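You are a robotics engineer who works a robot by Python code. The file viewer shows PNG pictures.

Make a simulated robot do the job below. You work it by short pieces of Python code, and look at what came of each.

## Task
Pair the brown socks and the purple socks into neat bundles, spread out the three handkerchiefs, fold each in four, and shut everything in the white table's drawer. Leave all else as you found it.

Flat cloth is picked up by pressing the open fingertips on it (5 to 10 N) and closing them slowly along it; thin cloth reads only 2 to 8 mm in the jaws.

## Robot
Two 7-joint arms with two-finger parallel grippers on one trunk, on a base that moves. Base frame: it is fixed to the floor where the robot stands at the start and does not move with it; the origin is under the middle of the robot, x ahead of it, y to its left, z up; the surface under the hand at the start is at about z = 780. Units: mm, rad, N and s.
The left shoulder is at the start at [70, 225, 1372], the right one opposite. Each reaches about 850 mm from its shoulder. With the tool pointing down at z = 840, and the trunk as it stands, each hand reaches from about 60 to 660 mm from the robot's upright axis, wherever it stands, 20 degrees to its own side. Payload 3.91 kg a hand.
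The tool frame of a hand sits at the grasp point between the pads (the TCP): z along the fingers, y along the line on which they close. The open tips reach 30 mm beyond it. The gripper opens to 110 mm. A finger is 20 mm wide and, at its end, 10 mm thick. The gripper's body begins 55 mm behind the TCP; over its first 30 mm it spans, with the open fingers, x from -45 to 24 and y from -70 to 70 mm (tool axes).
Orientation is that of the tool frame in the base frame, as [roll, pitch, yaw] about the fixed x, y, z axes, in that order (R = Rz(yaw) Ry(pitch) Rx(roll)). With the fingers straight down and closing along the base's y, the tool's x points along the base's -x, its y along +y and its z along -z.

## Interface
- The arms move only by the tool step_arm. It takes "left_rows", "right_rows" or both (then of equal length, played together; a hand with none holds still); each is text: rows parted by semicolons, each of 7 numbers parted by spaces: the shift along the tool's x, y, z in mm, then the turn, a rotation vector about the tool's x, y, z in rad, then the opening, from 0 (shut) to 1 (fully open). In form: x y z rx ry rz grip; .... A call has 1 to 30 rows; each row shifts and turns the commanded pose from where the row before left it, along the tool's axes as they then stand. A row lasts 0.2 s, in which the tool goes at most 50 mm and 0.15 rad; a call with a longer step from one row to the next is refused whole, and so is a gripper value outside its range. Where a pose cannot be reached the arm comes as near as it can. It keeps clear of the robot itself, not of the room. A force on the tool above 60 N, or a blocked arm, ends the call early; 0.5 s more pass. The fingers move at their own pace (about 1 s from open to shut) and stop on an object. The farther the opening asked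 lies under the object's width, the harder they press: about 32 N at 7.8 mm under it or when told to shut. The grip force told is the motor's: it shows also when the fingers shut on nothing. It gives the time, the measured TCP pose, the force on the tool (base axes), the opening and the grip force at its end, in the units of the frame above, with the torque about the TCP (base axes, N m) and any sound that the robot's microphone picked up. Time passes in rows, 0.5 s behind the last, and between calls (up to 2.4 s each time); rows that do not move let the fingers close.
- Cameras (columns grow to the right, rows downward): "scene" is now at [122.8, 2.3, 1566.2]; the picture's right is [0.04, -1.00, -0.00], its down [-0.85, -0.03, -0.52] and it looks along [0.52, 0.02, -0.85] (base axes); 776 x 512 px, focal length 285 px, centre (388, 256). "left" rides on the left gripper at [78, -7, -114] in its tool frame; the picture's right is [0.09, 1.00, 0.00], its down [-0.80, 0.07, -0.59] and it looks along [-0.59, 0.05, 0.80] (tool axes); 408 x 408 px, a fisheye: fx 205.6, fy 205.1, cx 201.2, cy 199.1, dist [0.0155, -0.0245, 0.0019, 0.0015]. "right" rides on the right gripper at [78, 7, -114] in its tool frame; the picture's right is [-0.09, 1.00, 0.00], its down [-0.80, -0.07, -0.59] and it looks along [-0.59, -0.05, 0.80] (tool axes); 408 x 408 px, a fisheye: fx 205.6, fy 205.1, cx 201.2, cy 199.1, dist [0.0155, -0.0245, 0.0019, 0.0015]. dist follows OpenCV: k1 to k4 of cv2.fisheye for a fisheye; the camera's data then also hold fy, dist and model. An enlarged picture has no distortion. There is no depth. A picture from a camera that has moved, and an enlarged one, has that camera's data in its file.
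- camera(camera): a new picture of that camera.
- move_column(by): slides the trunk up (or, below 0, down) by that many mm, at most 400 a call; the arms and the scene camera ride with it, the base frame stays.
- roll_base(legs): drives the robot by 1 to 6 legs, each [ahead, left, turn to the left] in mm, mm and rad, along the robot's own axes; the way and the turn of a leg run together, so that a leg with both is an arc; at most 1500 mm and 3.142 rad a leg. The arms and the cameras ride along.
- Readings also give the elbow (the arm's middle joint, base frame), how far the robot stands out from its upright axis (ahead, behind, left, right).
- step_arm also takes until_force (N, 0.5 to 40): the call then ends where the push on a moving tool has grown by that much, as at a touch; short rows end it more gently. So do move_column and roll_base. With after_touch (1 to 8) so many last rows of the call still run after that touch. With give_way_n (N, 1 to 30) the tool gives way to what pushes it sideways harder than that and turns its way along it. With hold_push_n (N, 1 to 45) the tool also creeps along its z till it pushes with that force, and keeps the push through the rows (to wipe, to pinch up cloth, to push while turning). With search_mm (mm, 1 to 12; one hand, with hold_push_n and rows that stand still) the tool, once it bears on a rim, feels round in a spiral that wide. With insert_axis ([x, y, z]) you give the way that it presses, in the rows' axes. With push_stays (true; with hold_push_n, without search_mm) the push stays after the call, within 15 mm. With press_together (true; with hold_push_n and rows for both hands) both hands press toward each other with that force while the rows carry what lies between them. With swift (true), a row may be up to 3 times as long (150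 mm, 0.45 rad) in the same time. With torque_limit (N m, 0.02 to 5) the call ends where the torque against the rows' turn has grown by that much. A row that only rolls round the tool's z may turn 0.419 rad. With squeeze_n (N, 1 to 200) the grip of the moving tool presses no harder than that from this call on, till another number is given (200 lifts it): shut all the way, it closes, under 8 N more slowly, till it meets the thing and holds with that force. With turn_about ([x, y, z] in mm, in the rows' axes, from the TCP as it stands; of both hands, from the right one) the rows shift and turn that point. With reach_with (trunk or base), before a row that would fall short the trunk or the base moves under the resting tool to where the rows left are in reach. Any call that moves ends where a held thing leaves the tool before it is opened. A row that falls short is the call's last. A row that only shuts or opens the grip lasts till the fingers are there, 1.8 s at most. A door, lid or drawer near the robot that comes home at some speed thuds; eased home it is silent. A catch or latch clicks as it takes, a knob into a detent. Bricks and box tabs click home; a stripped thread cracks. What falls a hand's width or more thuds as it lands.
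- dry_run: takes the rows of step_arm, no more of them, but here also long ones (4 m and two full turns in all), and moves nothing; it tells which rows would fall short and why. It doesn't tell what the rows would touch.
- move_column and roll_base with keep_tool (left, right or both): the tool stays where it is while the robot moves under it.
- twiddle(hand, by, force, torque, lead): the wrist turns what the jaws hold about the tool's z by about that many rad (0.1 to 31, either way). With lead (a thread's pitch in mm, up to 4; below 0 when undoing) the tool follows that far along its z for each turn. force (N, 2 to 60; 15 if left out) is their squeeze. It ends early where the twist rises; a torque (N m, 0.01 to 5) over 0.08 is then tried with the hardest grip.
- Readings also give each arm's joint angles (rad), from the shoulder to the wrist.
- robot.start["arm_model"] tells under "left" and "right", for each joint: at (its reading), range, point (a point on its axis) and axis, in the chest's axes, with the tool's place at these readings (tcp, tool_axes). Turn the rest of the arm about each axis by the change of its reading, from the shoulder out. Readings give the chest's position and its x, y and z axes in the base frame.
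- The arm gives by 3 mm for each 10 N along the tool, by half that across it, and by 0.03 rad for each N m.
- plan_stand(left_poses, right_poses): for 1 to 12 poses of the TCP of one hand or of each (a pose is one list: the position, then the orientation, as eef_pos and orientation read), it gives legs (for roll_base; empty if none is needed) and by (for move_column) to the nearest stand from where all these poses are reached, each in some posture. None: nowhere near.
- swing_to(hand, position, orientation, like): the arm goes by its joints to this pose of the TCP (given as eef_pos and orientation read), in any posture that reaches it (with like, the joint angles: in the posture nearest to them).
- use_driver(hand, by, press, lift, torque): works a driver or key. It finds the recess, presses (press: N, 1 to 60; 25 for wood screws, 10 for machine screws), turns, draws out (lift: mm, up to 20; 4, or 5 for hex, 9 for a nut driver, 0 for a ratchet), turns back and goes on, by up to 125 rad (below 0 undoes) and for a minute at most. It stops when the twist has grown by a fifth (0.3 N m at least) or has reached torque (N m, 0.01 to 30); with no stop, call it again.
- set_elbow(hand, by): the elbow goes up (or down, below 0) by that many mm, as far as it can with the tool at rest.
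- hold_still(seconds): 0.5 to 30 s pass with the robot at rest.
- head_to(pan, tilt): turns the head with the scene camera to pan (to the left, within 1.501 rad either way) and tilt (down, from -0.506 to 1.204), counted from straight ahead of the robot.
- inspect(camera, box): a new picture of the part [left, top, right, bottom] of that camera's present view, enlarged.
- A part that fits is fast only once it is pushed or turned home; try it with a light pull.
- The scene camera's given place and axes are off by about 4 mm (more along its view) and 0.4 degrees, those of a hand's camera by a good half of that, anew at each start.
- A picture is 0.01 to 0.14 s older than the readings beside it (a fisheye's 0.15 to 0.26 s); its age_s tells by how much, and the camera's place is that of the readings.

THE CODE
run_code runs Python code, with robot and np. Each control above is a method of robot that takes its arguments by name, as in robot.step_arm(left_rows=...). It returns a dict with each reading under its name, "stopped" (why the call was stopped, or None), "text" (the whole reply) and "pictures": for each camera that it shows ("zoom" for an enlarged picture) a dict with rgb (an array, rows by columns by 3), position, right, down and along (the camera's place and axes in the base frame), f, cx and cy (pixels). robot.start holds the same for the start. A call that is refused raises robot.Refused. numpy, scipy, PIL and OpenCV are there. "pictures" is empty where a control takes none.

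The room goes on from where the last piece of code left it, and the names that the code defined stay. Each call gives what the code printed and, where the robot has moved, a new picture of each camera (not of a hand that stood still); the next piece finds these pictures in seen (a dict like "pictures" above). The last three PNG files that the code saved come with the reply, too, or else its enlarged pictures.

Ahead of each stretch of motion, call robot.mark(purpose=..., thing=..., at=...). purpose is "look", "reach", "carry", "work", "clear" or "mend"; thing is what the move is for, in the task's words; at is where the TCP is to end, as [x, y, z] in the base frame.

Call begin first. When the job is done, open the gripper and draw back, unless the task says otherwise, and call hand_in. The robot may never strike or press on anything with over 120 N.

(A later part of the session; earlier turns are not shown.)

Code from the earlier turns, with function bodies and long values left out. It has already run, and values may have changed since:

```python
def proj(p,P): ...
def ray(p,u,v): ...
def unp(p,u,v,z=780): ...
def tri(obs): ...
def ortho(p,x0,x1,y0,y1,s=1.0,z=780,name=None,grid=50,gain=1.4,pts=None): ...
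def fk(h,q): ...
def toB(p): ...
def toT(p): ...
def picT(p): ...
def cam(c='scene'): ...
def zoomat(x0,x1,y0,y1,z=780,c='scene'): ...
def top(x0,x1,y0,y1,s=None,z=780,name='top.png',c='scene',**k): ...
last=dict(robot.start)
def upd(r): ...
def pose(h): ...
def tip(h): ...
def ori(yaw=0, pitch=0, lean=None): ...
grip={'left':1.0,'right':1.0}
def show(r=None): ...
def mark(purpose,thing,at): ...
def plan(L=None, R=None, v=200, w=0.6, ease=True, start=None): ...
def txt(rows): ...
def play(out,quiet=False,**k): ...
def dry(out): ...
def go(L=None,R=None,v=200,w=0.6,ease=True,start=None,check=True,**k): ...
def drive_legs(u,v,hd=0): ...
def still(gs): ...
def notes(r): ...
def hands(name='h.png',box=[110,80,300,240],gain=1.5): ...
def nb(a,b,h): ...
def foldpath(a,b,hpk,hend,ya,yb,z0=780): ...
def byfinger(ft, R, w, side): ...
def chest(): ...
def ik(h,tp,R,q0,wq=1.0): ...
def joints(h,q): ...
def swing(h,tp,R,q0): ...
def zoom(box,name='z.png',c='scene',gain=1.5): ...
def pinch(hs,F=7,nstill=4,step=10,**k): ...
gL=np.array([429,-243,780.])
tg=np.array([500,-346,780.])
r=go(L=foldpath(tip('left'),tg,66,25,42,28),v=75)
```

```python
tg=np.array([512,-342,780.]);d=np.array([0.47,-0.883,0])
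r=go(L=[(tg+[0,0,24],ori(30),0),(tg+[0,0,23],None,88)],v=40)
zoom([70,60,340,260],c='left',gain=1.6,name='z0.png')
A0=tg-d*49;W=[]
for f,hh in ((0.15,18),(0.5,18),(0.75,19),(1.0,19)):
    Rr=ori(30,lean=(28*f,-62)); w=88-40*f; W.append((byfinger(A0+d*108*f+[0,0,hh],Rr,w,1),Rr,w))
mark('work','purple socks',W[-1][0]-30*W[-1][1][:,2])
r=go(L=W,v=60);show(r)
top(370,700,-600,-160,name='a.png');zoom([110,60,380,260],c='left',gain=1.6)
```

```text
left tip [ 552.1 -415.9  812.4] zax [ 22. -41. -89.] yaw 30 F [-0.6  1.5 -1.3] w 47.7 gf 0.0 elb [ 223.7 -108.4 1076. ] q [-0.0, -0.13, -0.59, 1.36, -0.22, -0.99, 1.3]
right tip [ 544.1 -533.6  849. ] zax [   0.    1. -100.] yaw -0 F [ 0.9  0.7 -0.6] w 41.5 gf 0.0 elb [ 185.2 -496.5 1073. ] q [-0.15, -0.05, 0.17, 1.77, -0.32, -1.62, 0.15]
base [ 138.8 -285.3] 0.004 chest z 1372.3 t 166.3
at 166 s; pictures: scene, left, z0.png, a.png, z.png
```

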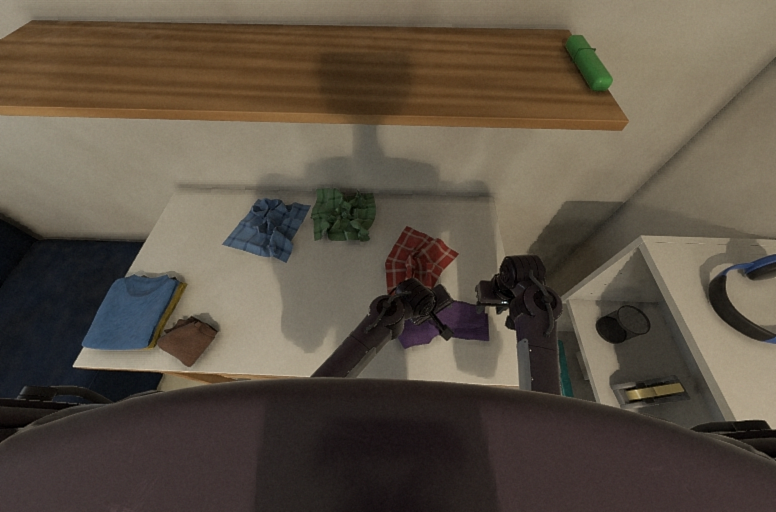

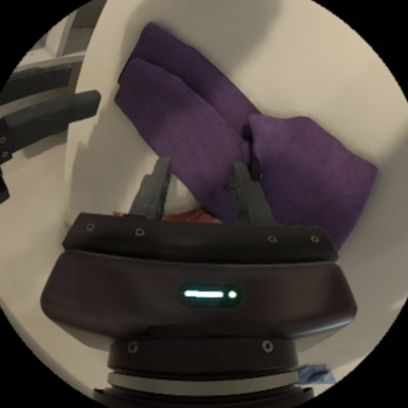

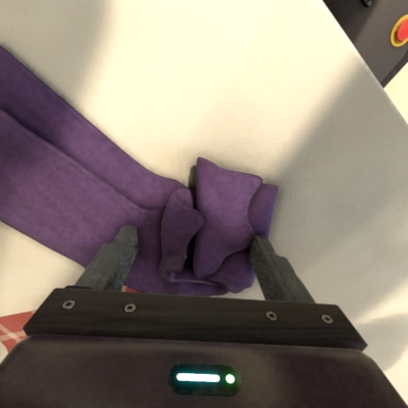

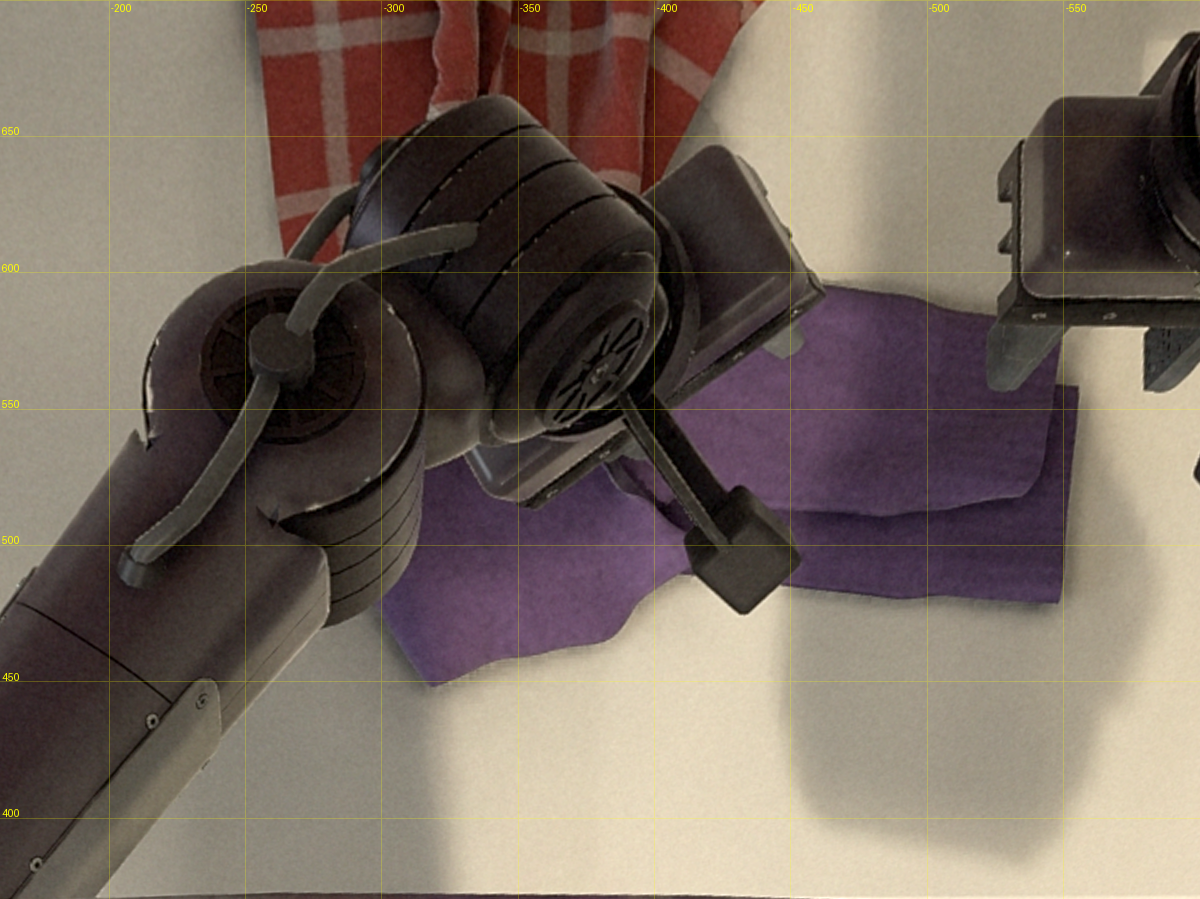

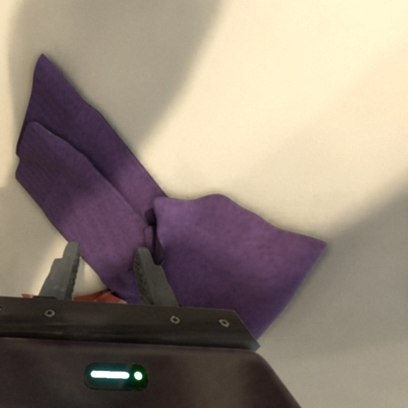

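```python
gR=np.array([539,-514,780.])
mark('reach','purple socks',gR+[0,0,35])
r=go(L=[([552,-410,850],ori(28,lean=(24,-62))),([570,-260,870],ori(-20,lean=(8,-62)),32),([600,-130,865],ori(-80),32)],
     R=[([544,-533,849],),(gR+[0,-3,35],ori(-4),42),(gR+[0,0,10],ori(-4),42)],v=[120,200,180],w=0.74)
r=pinch(['right'],8,step=12);show(r)
top(400,700,-600,-220,name='a.png');zoom([70,60,340,260],c='right',gain=1.6)
```

```text
left tip [ 600.5 -130.7  865.5] zax [   0.   -0. -100.] yaw -80 F [-0.5  0.3 -0.4] w 32.5 gf 0.1 elb [ 257.   -78.8 1077. ] q [0.1, -0.07, 0.0, 1.55, -0.74, -1.67, -0.65]
right tip [ 540.1 -513.8  784.3] zax [   1.   -0. -100.] yaw -4 F [0.3 1.8 8.3] w 7.4 gf 15.6 elb [ 182.7 -519.4 1073. ] q [-0.16, 0.03, 0.04, 1.59, -0.23, -1.42, 0.27]
base [ 138.8 -285.3] 0.004 chest z 1372.2 t 179.5
at 180 s; pictures: scene, right, left, a.png, z.png
```

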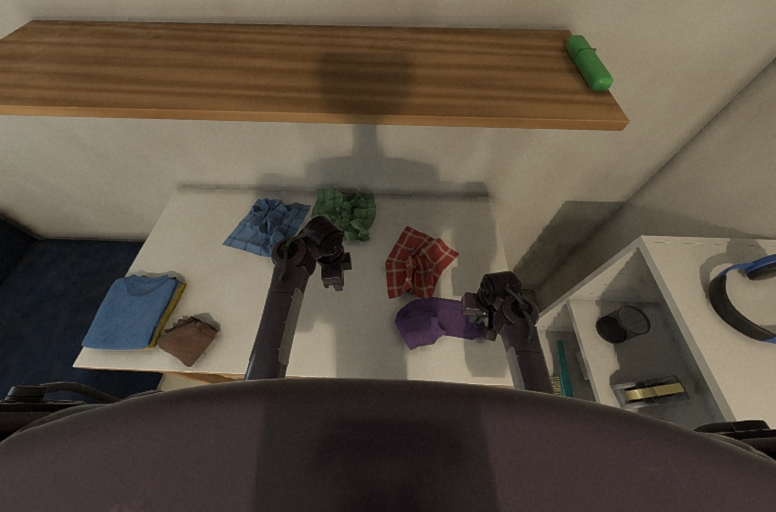

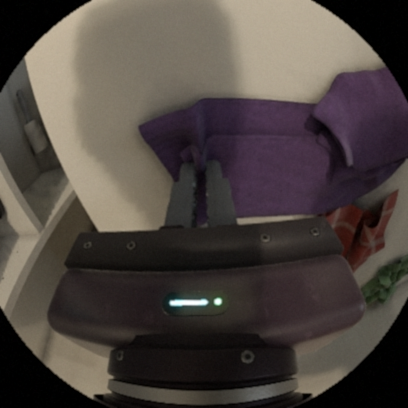

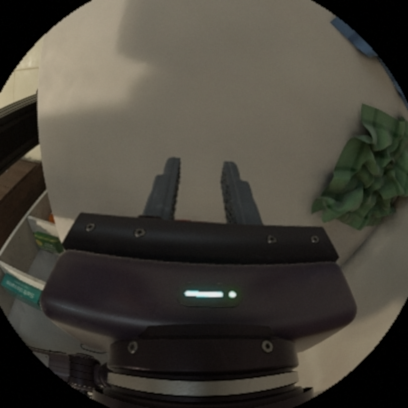

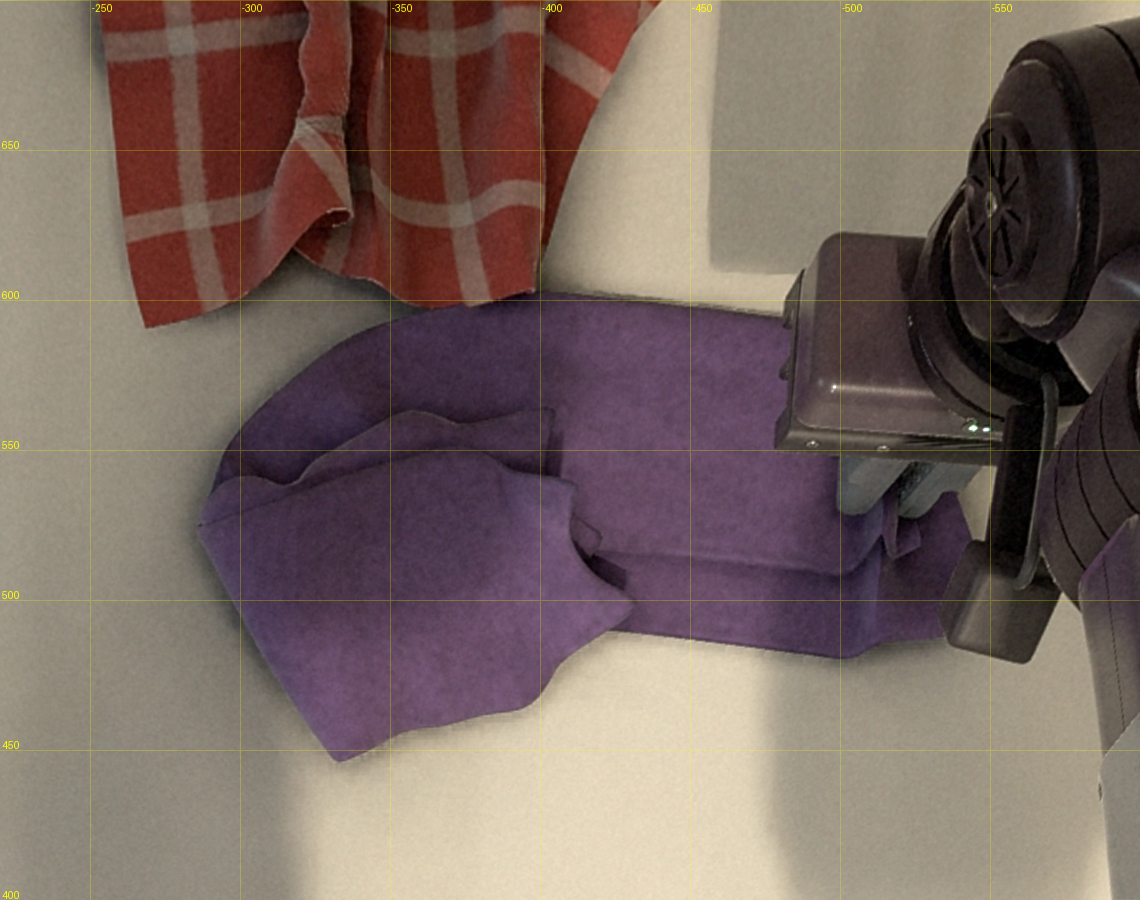

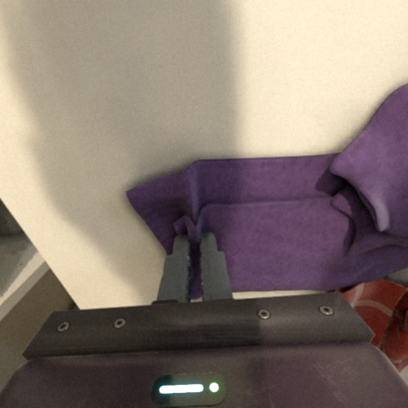

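```python
tg=np.array([529,-366,780.]);d=np.array([-0.24,0.97,0])
mark('work','purple socks',tg+[0,0,62])
r=go(R=foldpath(tip('right'),tg,82,32,-4,14),v=80);show(r)
top(400,700,-600,-220,name='a.png')
r=go(R=[(tg+[0,0,31],None,0),(tg+[0,0,31],None,80)],v=40)
zoom([70,60,340,260],c='right',gain=1.6)
```

```text
left tip [ 600.7 -130.7  865.4] zax [   0.   -0. -100.] yaw -80 F [-0.7  1.5  0. ] w 32.5 gf 0.1 elb [ 257.   -79.8 1076. ] q [0.1, -0.07, 0.0, 1.55, -0.74, -1.67, -0.65]
right tip [ 527.3 -365.7  809.3] zax [  -1.    0. -100.] yaw 14 F [0.3 0.1 2.1] w 7.1 gf 15.0 elb [ 202.4 -514.5 1072. ] q [-0.09, 0.04, -0.37, 1.61, -0.24, -1.51, 0.37]
base [ 138.8 -285.3] 0.004 chest z 1372.2 t 182.7
at 184 s; pictures: scene, right, a.png, z.png
```

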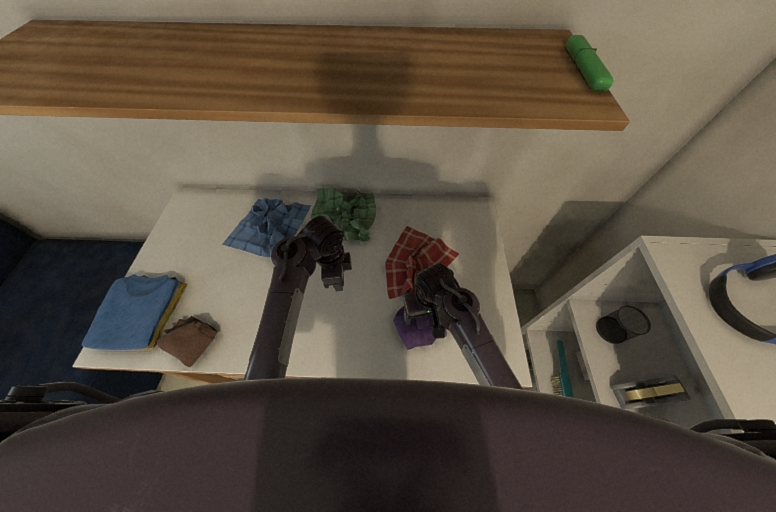

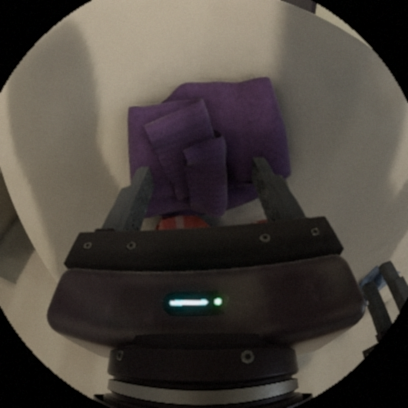

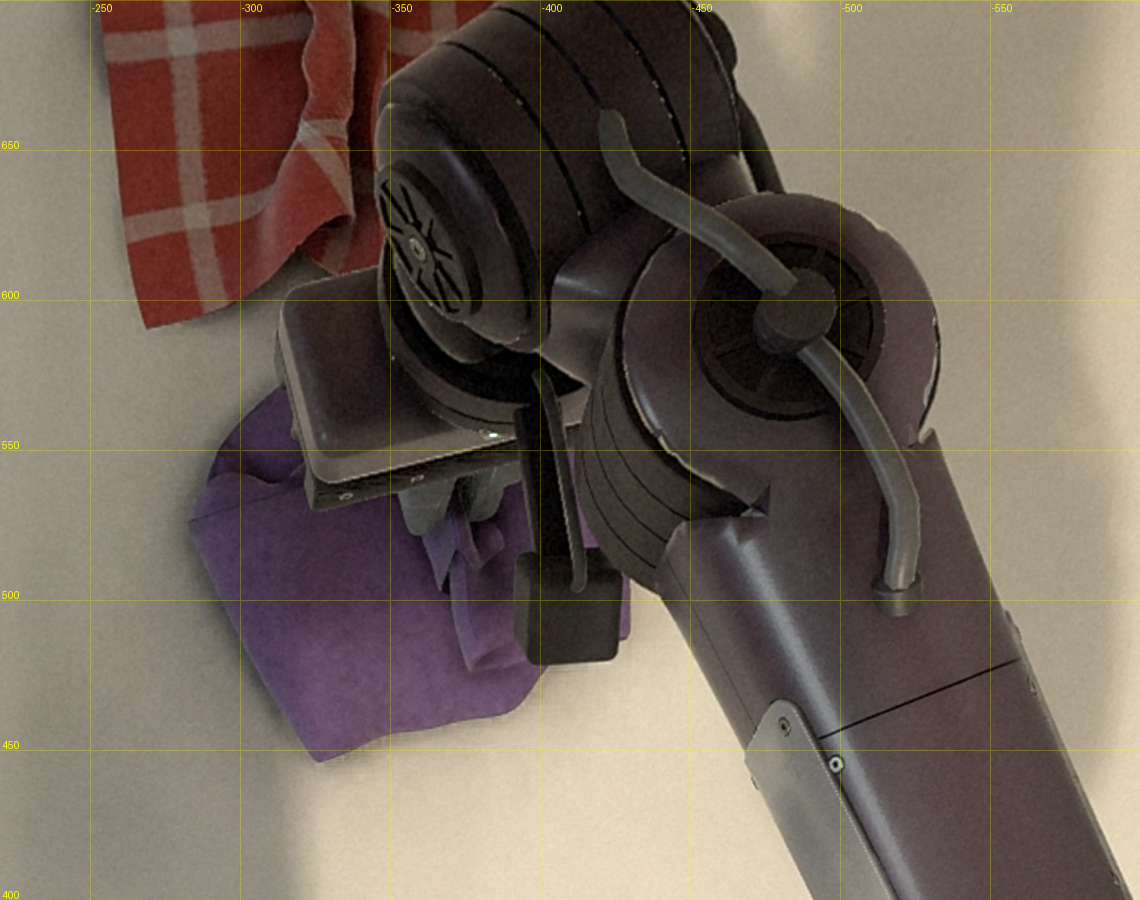

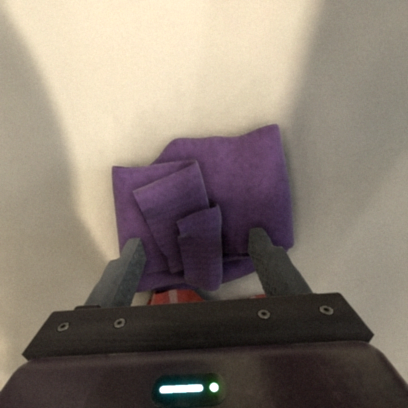

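```python
A0=tg-d*45+[-3,0,0];W=[]
for f,hh in ((0.12,27),(0.45,26),(0.75,25),(1.0,25)):
    Rr=ori(14,lean=(20*f,104)); w=80-40*f; W.append((byfinger(A0+d*105*f+[0,0,hh],Rr,w,-1),Rr,w))
mark('work','purple socks',W[-1][0]-30*W[-1][1][:,2])
r=go(R=W,v=60);show(r)
zoom([30,60,300,260],c='right',gain=1.6)
mark('clear','purple socks',[640,-520,900])
r=go(R=[(W[-1][0]+[0,0,35],),([570,-440,870],ori(45,lean=(6,104)),32),([630,-540,865],ori(80),32)],v=170,w=0.74);show(r)
top(400,900,-600,-150,name='a.png')
```

```text
left tip [ 600.7 -130.7  865.3] zax [   0.   -0. -100.] yaw -80 F [-0.1  0.1  0.5] w 32.5 gf 0.0 elb [ 257.   -79.8 1076. ] q [0.1, -0.07, 0.0, 1.55, -0.74, -1.67, -0.65]
right tip [ 505.6 -285.4  814.2] zax [ -8.  32. -94.] yaw 14 F [-0.1  1.   2.3] w 40.0 gf 0.1 elb [ 217.3 -459.8 1075. ] q [-0.04, -0.16, -0.09, 1.46, -1.12, -1.37, 0.95]
base [ 138.8 -285.3] 0.004 chest z 1371.9 t 187.6
left tip [ 600.6 -131.6  865.5] zax [   0.   -0. -100.] yaw -80 F [ 0.1 -0.   0.6] w 32.5 gf 0.1 elb [ 256.   -79.7 1076. ] q [0.09, -0.07, 0.0, 1.56, -0.75, -1.67, -0.65]
right tip [ 630.6 -541.3  863.3] zax [   0.    0. -100.] yaw 80 F [0.8 0.2 0.6] w 31.0 gf 0.1 elb [ 404.6 -701.1 1247.9] q [0.99, 0.77, -1.38, 1.35, -1.24, -0.34, 0.66]
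base [ 138.8 -285.3] 0.004 chest z 1371.7 t 192.2
at 192 s; pictures: scene, right, z.png, a.png
```

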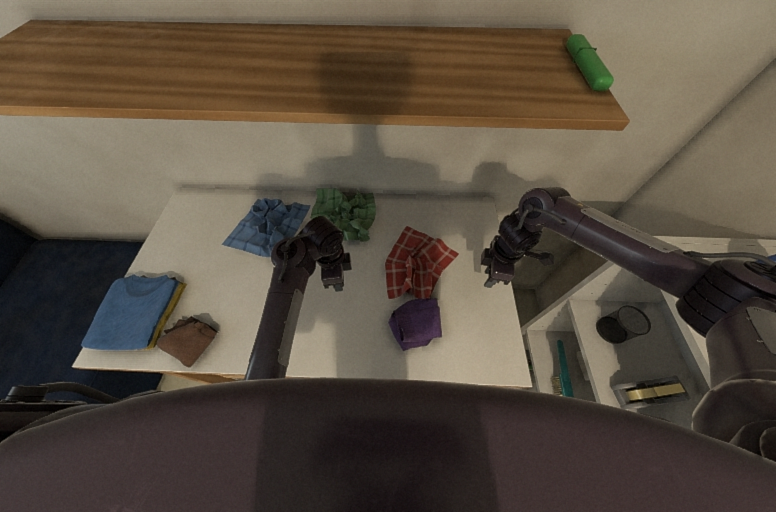

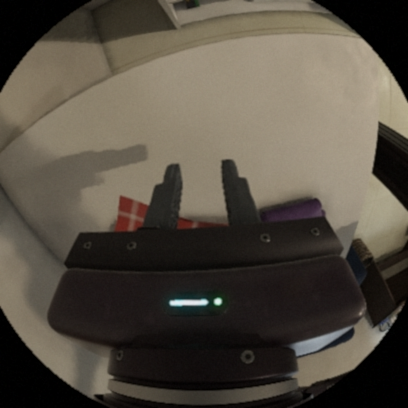

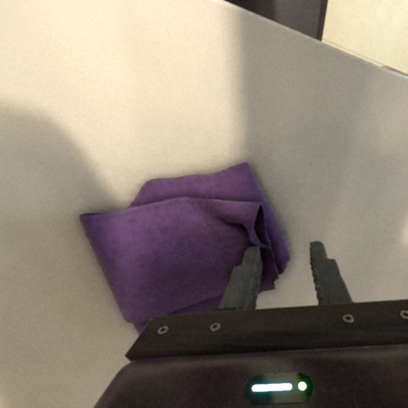

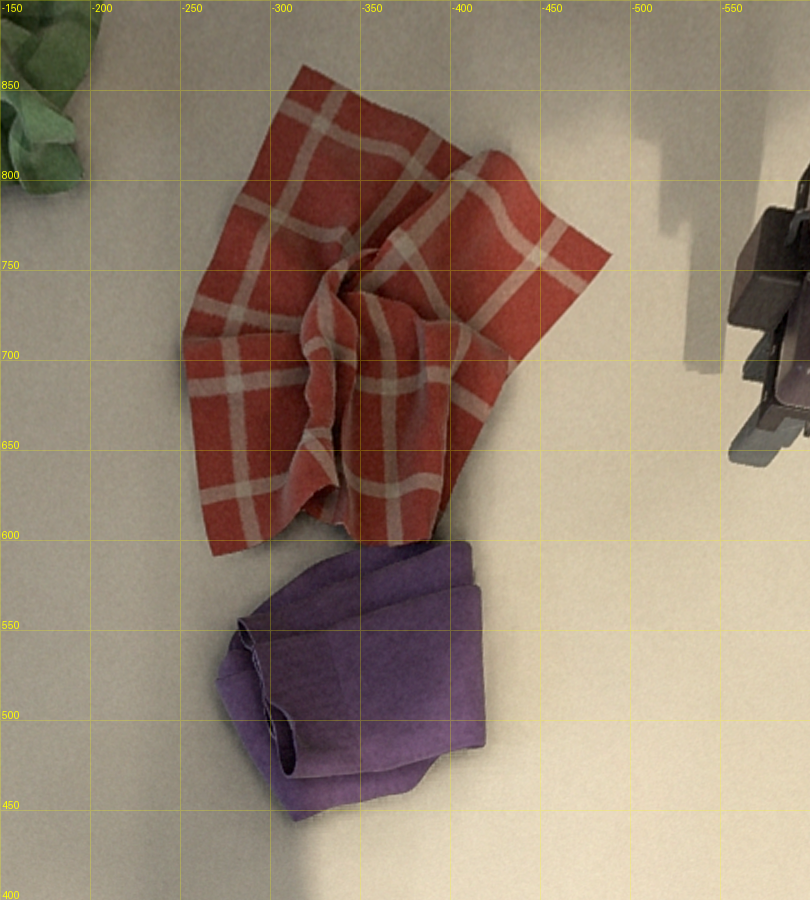

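```python
def slide(hs,dv,F=5,nstill=4,n=8):
    rows={}
    for h in hs:
        s=pose(h)[1].T@np.array(dv if np.ndim(dv)==1 else dv[h],float)/n
        rows[h+'_rows']=txt([np.r_[np.zeros(6),grip[h]]]*nstill+[np.r_[s,0,0,0,grip[h]]]*n)
    r=upd(robot.step_arm(**rows,hold_push_n=F));notes(r);return r
pL=np.array([518,-352,780.])
mark('reach','purple socks',pL+[0,0,50])
r=go(L=[(pL+[15,50,70],ori(-72),45),(pL+[0,0,24],ori(-70),45)],v=[200,90])
mark('carry','purple socks',pL+[-80,-28,45])
r=slide(['left'],[-80,-28,0],F=5,nstill=5);show(r)
mark('reach','red handkerchief',[700,-300,880])
r=go(L=[(tip('left')+[0,0,45],None,45),([600,-220,865],ori(-40,20),30)],v=170);show(r)
top(370,870,-600,-150,name='a.png')
```

```text
left tip [ 437.7 -378.5  791.1] zax [   1.    0. -100.] yaw -70 F [2.7 0.7 3.4] w 44.6 gf 0.7 elb [ 242.8  -80.3 1074. ] q [0.08, -0.02, -0.95, 1.4, -0.32, -1.44, 0.03]
right tip [ 630.2 -541.1  863.1] zax [   0.    0. -100.] yaw 80 F [1.3 0.3 0.3] w 31.0 gf 0.1 elb [ 405.7 -700.2 1248. ] q [0.99, 0.76, -1.38, 1.34, -1.24, -0.35, 0.66]
base [ 138.9 -285.3] 0.004 chest z 1371.7 t 198.3
left tip [ 600.  -220.1  862.2] zax [ 25. -22. -94.] yaw -40 F [-0.3 -1.4 -0.5] w 31.6 gf 0.1 elb [ 198.2  -74.5 1072. ] q [-0.1, -0.04, -0.19, 1.71, -0.44, -1.29, -0.08]
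right tip [ 630.5 -541.2  863. ] zax [   0.    0. -100.] yaw 80 F [ 1.4  0.3 -0.4] w 31.0 gf 0.1 elb [ 404.6 -701.1 1248. ] q [0.99, 0.76, -1.38, 1.35, -1.24, -0.35, 0.66]
base [ 138.8 -285.3] 0.004 chest z 1371.7 t 200.7
at 201 s; pictures: scene, left, a.png
```

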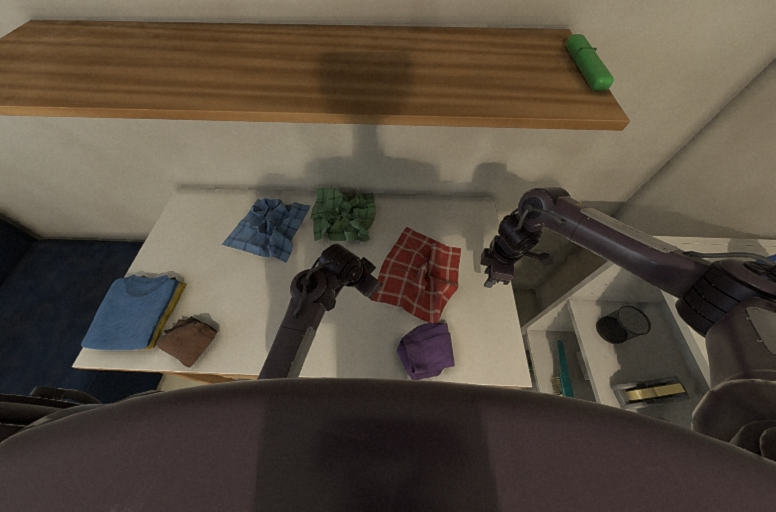

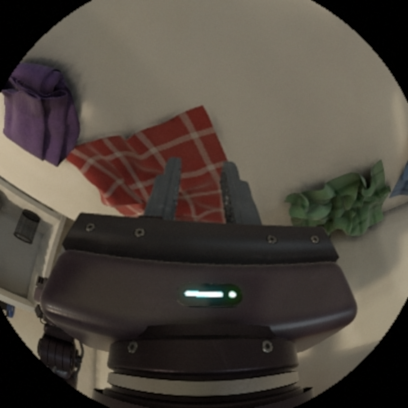

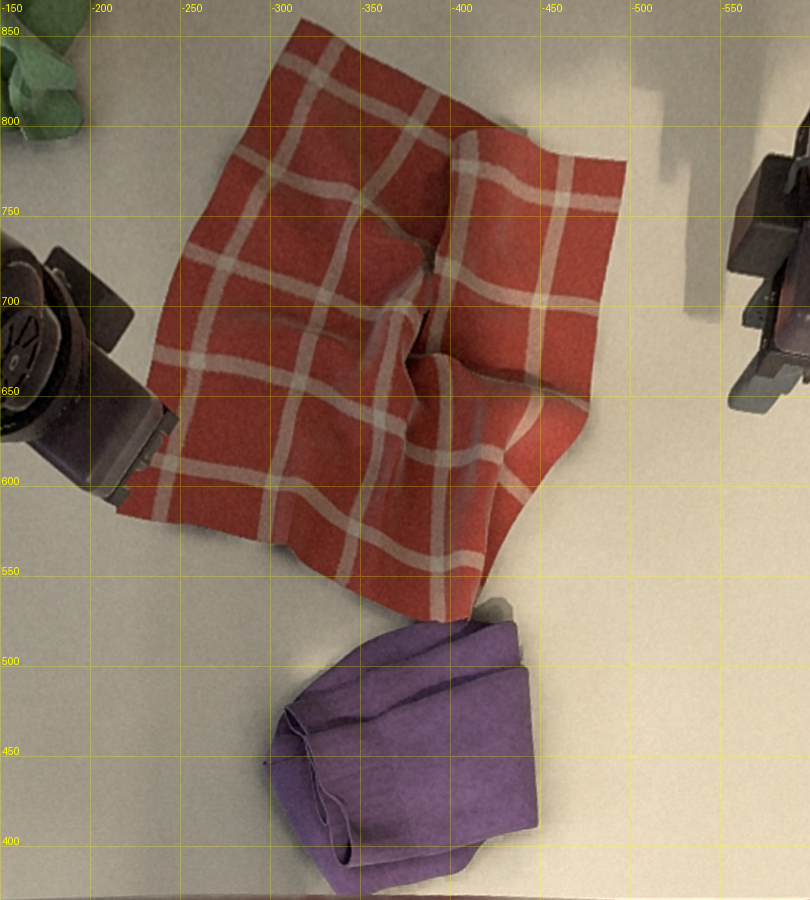

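```python
mark('reach','red handkerchief',[598,-428,850])
r=upd(robot.roll_base(legs=drive_legs(228,-243)));notes(r);show(r)
RR=ori(80,22);RL=ori(-100,22)
pR=np.array([599,-428,780.]);pL=np.array([598,-243,780.])
q,e=ik('right',pR+[0,-10,70],RR,np.array([-0.2,0.1,0,1.7,-0.5,-1.4,-0.9]));print(np.round(q,2),e,joints('right',q)[3])
q0=np.array(last['right_joint angles'])
for f in np.linspace(0,1,6): print(joints('right',q0+(q-q0)*f)[3], toT(chest()[0]+chest()[1]@fk('right',q0+(q-q0)*f)[0]))
top(480,900,-600,-150,name='a.png',pts=[pR,pL])
```

```text
left tip [ 690.6 -178.4  862.6] zax [ 26. -22. -94.] yaw -40 F [ 1.7  1.  -1.4] w 31.6 gf 0.1 elb [ 289.3  -31.  1072. ] q [-0.1, -0.04, -0.2, 1.71, -0.44, -1.29, -0.08]
right tip [ 720.1 -499.3  863. ] zax [   0.    0. -100.] yaw 80 F [0.3 1.7 1.2] w 31.0 gf 0.1 elb [ 493.7 -658.3 1248. ] q [0.99, 0.76, -1.38, 1.35, -1.24, -0.35, 0.66]
base [ 227.7 -242.2] 0.002 chest z 1371.7 t 202.5
[ 0.  -0.4  0.8  1.6 -1.5 -1.6 -0.7] 14.770636497582984 [ 325.6 -362.1 1090.7]
[ 495.6 -659.2 1247.3] [ 717.1 -499.2  894. ]
[ 500.4 -603.8 1193. ] [ 761.  -355.1  950.7]
[ 480.8 -544.6 1143.4] [ 788.  -290.7 1014.5]
[ 440.7 -483.9 1105.8] [ 797.3 -314.1 1031.4]
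[ 386.3 -422.7 1086.5] [ 750.9 -387.1  969.9]
[ 325.6 -362.1 1090.7] [ 602.1 -445.7  863. ]
at 202 s; pictures: scene, right, left, a.png
```

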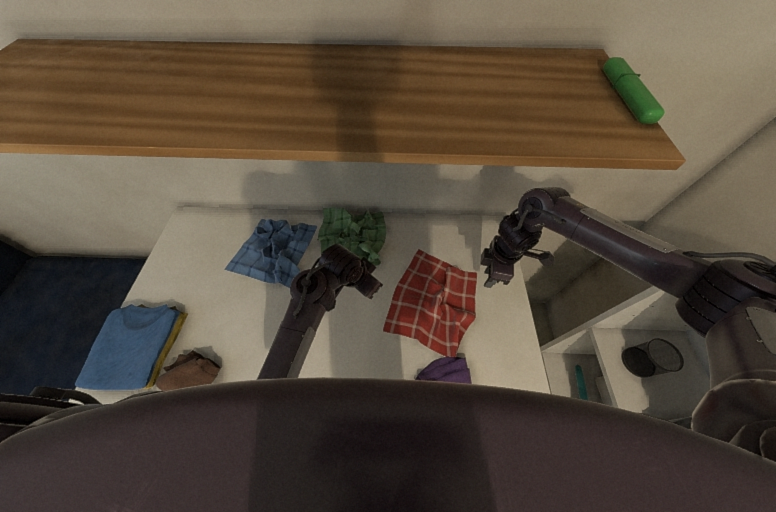

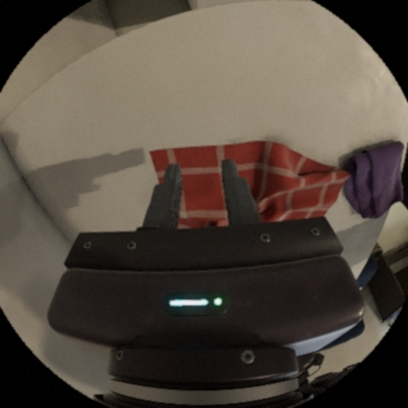

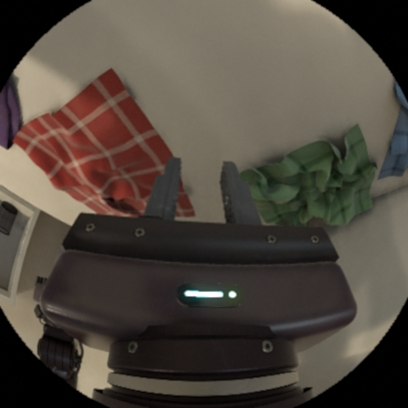

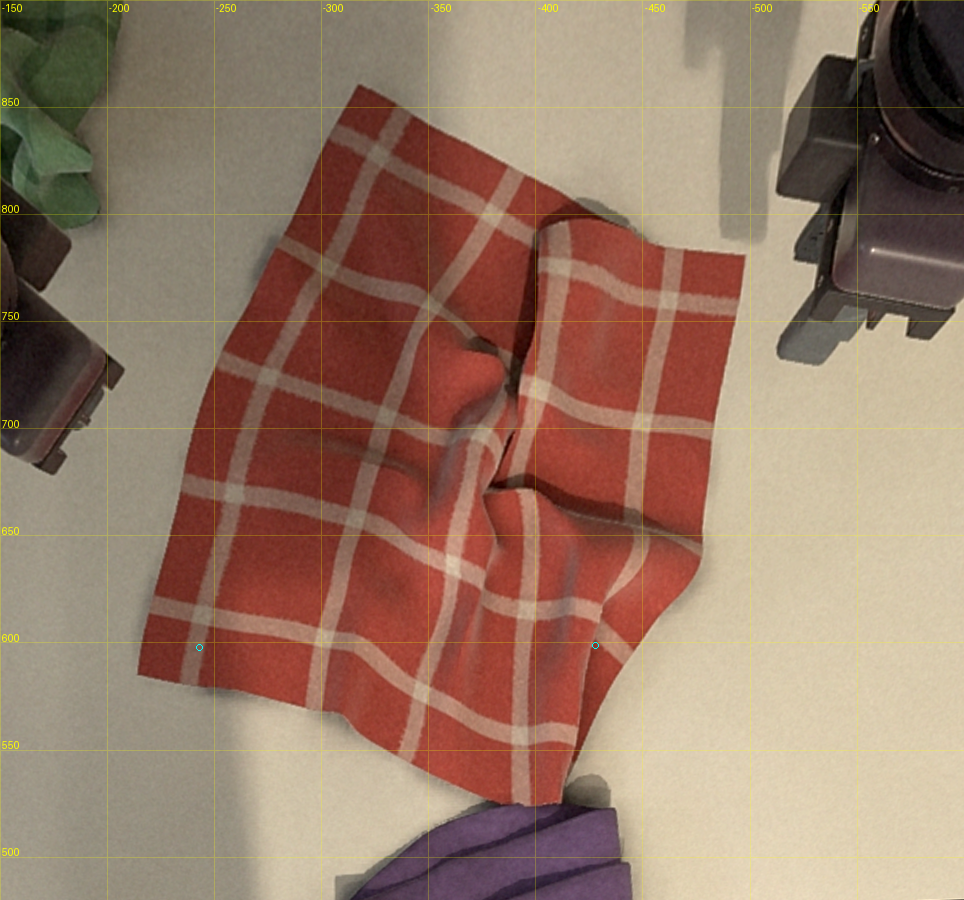

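```python
RR=ori(65,0);RL=ori(-80,0)
pR=np.array([600,-440,780.]);pL=np.array([601,-238,780.])
r=go(L=[(pL+[10,8,35],ori(-72,4),0),(pL+[0,0,7],RL,0)],R=[(pR+[10,-8,35],RR,0),(pR+[0,0,7],RR,0)],v=[150,70])
mark('work','red handkerchief',pR+[-5,-58,30])
r=slide(['left','right'],{'left':[-18,24,0],'right':[-5,-58,0]},F=5,nstill=4,n=8) if False else None
def slide(dv,F=5,nstill=4,n=8):
    rows={}
    for h in dv:
        s=pose(h)[1].T@np.array(dv[h],float)/n
        rows[h+'_rows']=txt([np.r_[np.zeros(6),grip[h]]]*nstill+[np.r_[s,0,0,0,grip[h]]]*n)
    r=upd(robot.step_arm(**rows,hold_push_n=F));notes(r);return r
r=slide({'left':[-18,24,0],'right':[-5,-58,0]},F=5);show(r)
top(480,900,-600,-150,name='a.png');hands(box=[60,40,340,260])
```

```text
left tip [ 583.1 -214.2  781.3] zax [   1.   -0. -100.] yaw -80 F [ 2.4 -2.4  3.3] w 0.0 gf 24.5 elb [ 314.6    7.5 1072. ] q [-0.0, 0.11, -0.59, 1.5, -0.56, -1.4, -0.24]
right tip [ 595.2 -496.4  781.2] zax [   0.    0. -100.] yaw 65 F [1.1 3.7 5.6] w 0.0 gf 25.3 elb [ 427.9 -690.5 1219. ] q [0.68, 0.91, -1.41, 1.59, -0.96, -0.51, 0.91]
base [ 227.6 -242.2] 0.002 chest z 1371.7 t 207.6
at 208 s; pictures: scene, right, left, a.png, h.png
```

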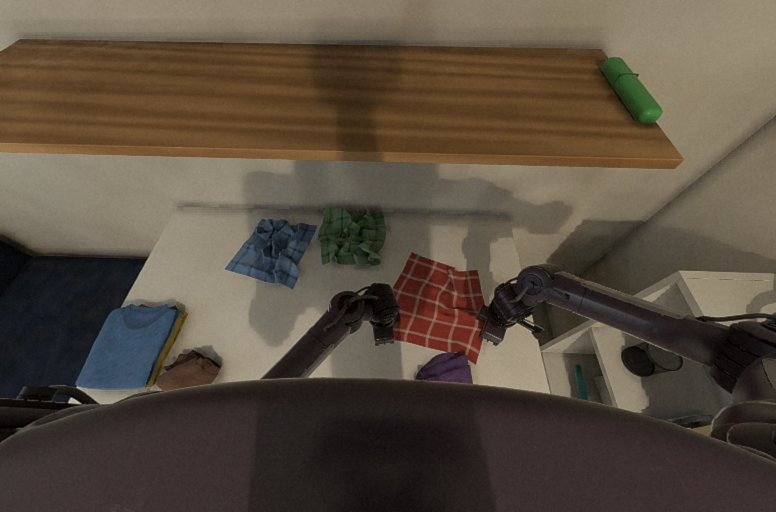

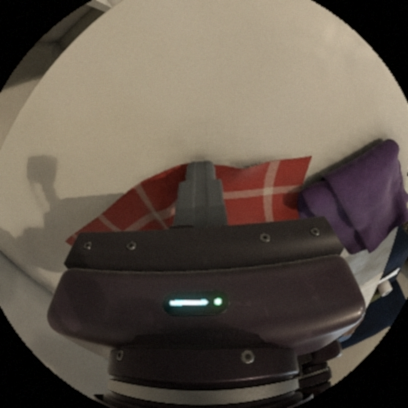

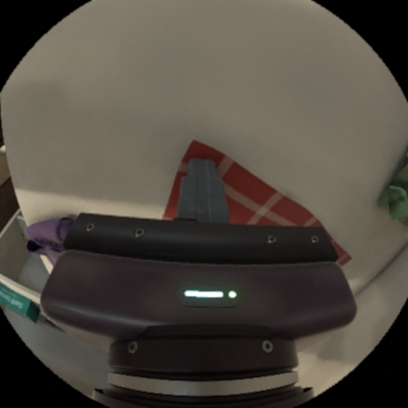

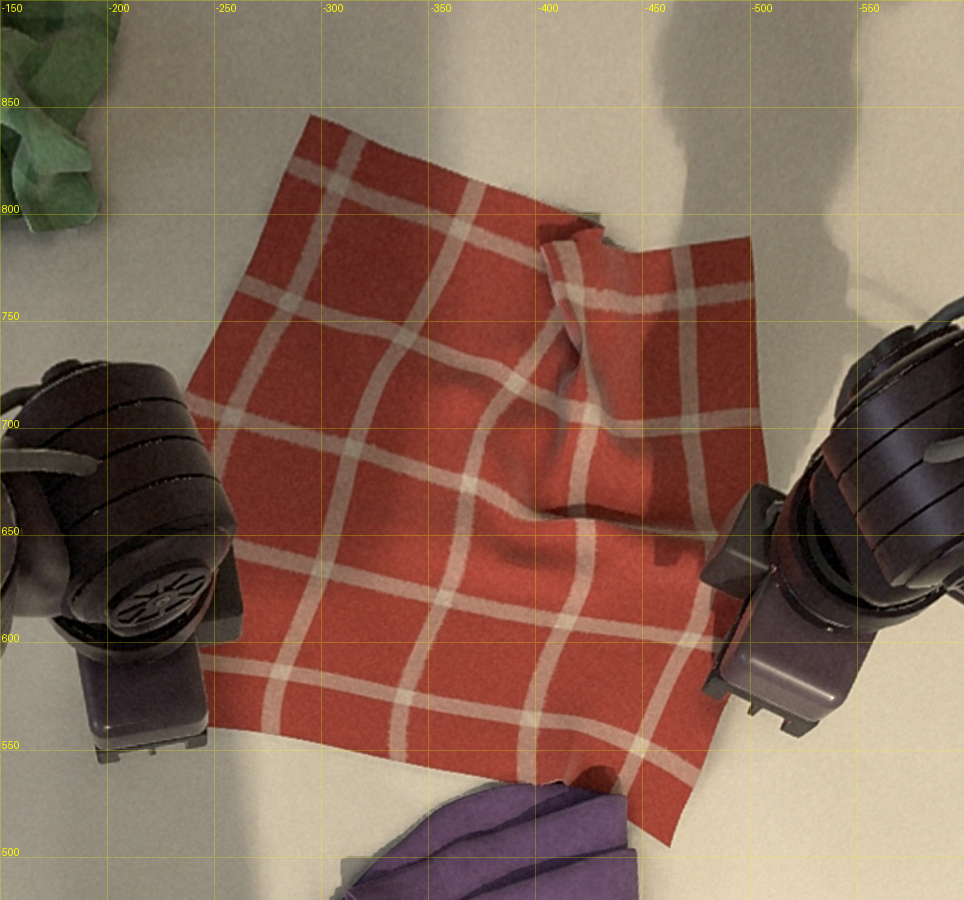

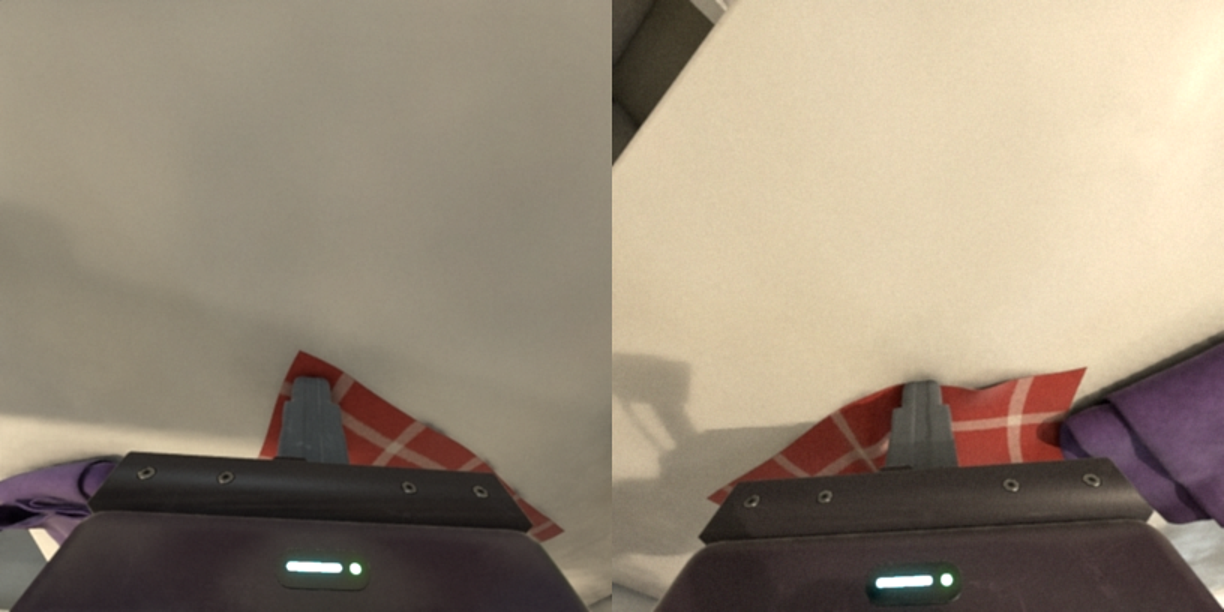

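```python
pL=np.array([822,-311,780.]);pR=np.array([768,-481,780.])
RL=ori(-75,0,lean=(30,-28));RR=ori(70,0)
mark('reach','red handkerchief',pR+[0,0,36])
out=plan(L=[(tip('left')+[4,0,25],),(pL+[-40,20,45],ori(-77,0,lean=(25,-28))),(pL+[-2,1,11],RL,0)],R=[(tip('right')+[4,0,25],),(pR+[-30,-4,40],RR),(pR+[0,0,6],RR,0)],v=[100,200,80])
t=dry(out)
if 'short' not in t:
    r=play(out)
    mark('work','red handkerchief',pR+[10,-44,30])
    r=slide({'left':[12,38,0],'right':[10,-44,0]},F=5);show(r)
    top(480,900,-600,-150,name='a.png');hands(box=[60,40,340,260])
```

```text
dry(12): every row is in reach
left tip [ 834.9 -276.1  787.3] zax [ 44. -24. -87.] yaw -71 F [ 1.1 -4.6  5.7] w 0.0 gf 24.2 elb [ 462.6  -37.5 1120. ] q [0.53, -0.03, -0.75, 0.8, -0.25, -0.67, -0.33]
right tip [ 778.2 -522.8  781.2] zax [   0.    0. -100.] yaw 70 F [0.1 4.3 5.2] w 0.0 gf 24.8 elb [ 529.4 -578.7 1215. ] q [0.96, 0.45, -1.39, 0.66, -1.06, -0.24, 0.44]
base [ 227.6 -242.2] 0.002 chest z 1371.7 t 213.3
at 213 s; pictures: scene, right, left, a.png, h.png
```

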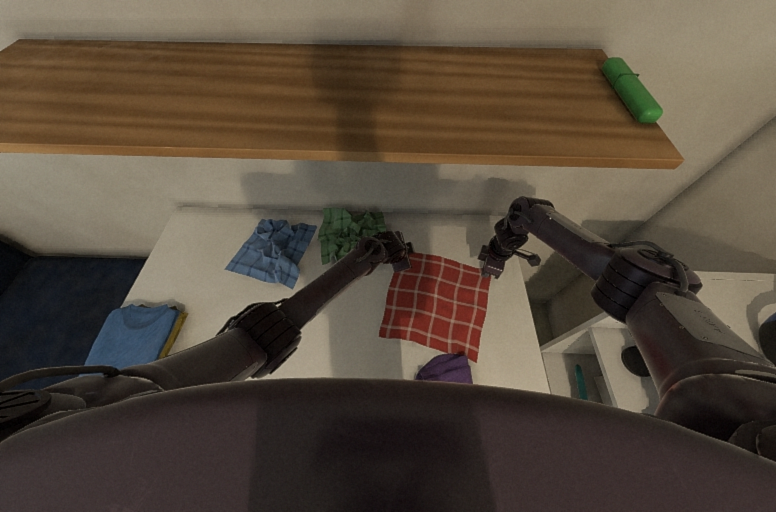

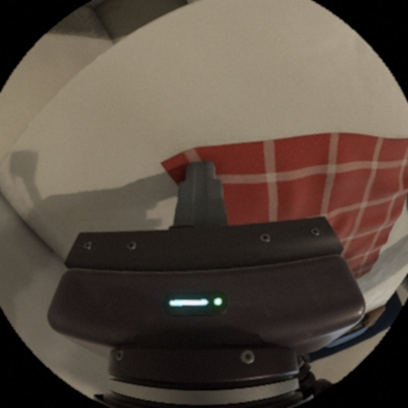

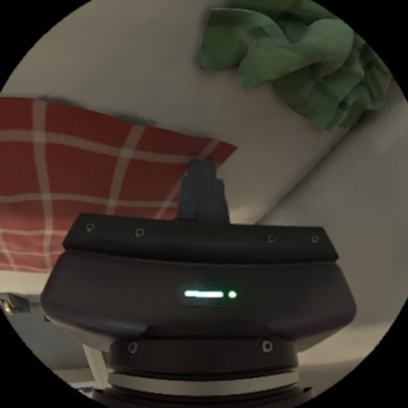

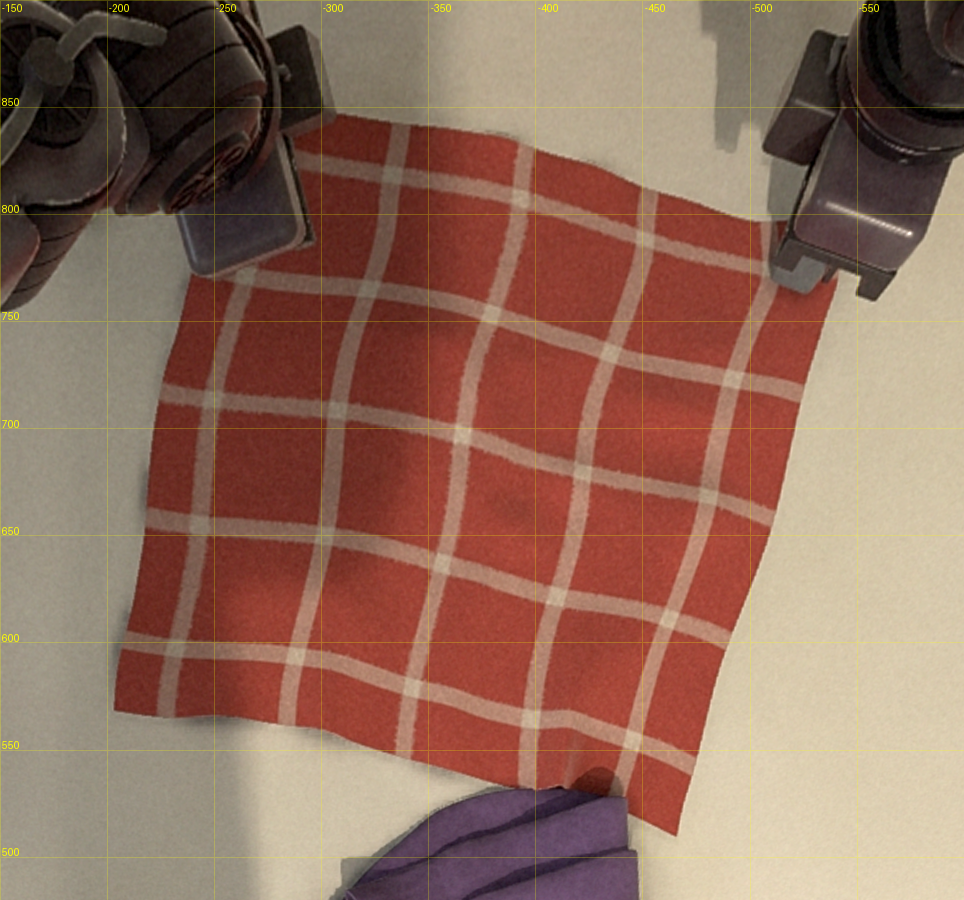

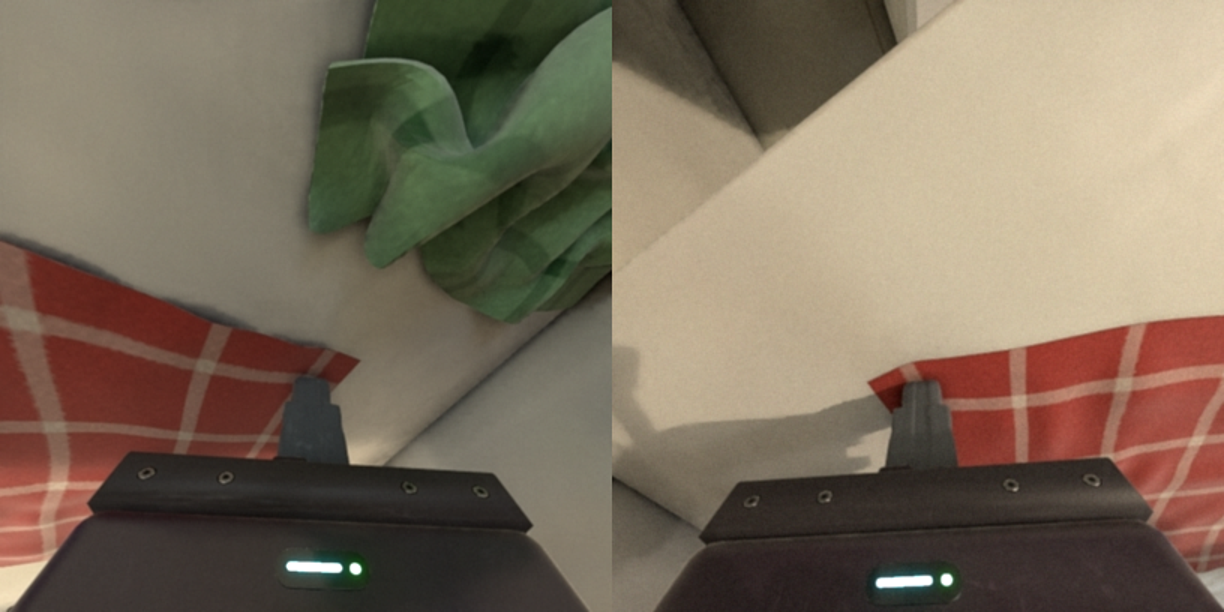

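```python
mark('reach','green handkerchief',[740,-260,880])
r=go(L=[(tip('left')+[-3,0,30],),([730,-170,865],ori(-85,0,lean=(10,-20)),32)],R=[(tip('right')+[-3,0,30],),([690,-470,860],ori(85),32)],v=[100,200])
r=upd(robot.roll_base(legs=drive_legs(255,-60)));notes(r);show(r)
top(700,1060,-300,320,name='a.png');top(740,880,-240,30,name='b.png',grid=20)
```

```text
left tip [755.8  22.4 861.4] zax [ 16.  -5. -99.] yaw -85 F [ 0.5 -0.3 -0.7] w 31.9 gf 0.1 elb [ 417.1  185.6 1086. ] q [0.25, 0.07, -0.32, 1.42, -0.93, -1.4, -0.24]
right tip [ 717.1 -282.5  858.6] zax [  -0.   -0. -100.] yaw 85 F [-0.2  0.5  0.8] w 32.2 gf 0.0 elb [ 512.7 -471.3 1236. ] q [0.92, 0.76, -1.34, 1.46, -1.26, -0.43, 0.67]
base [256.3 -51.4] 0.009 chest z 1371.7 t 217.9
at 218 s; pictures: scene, right, left, a.png, b.png
```

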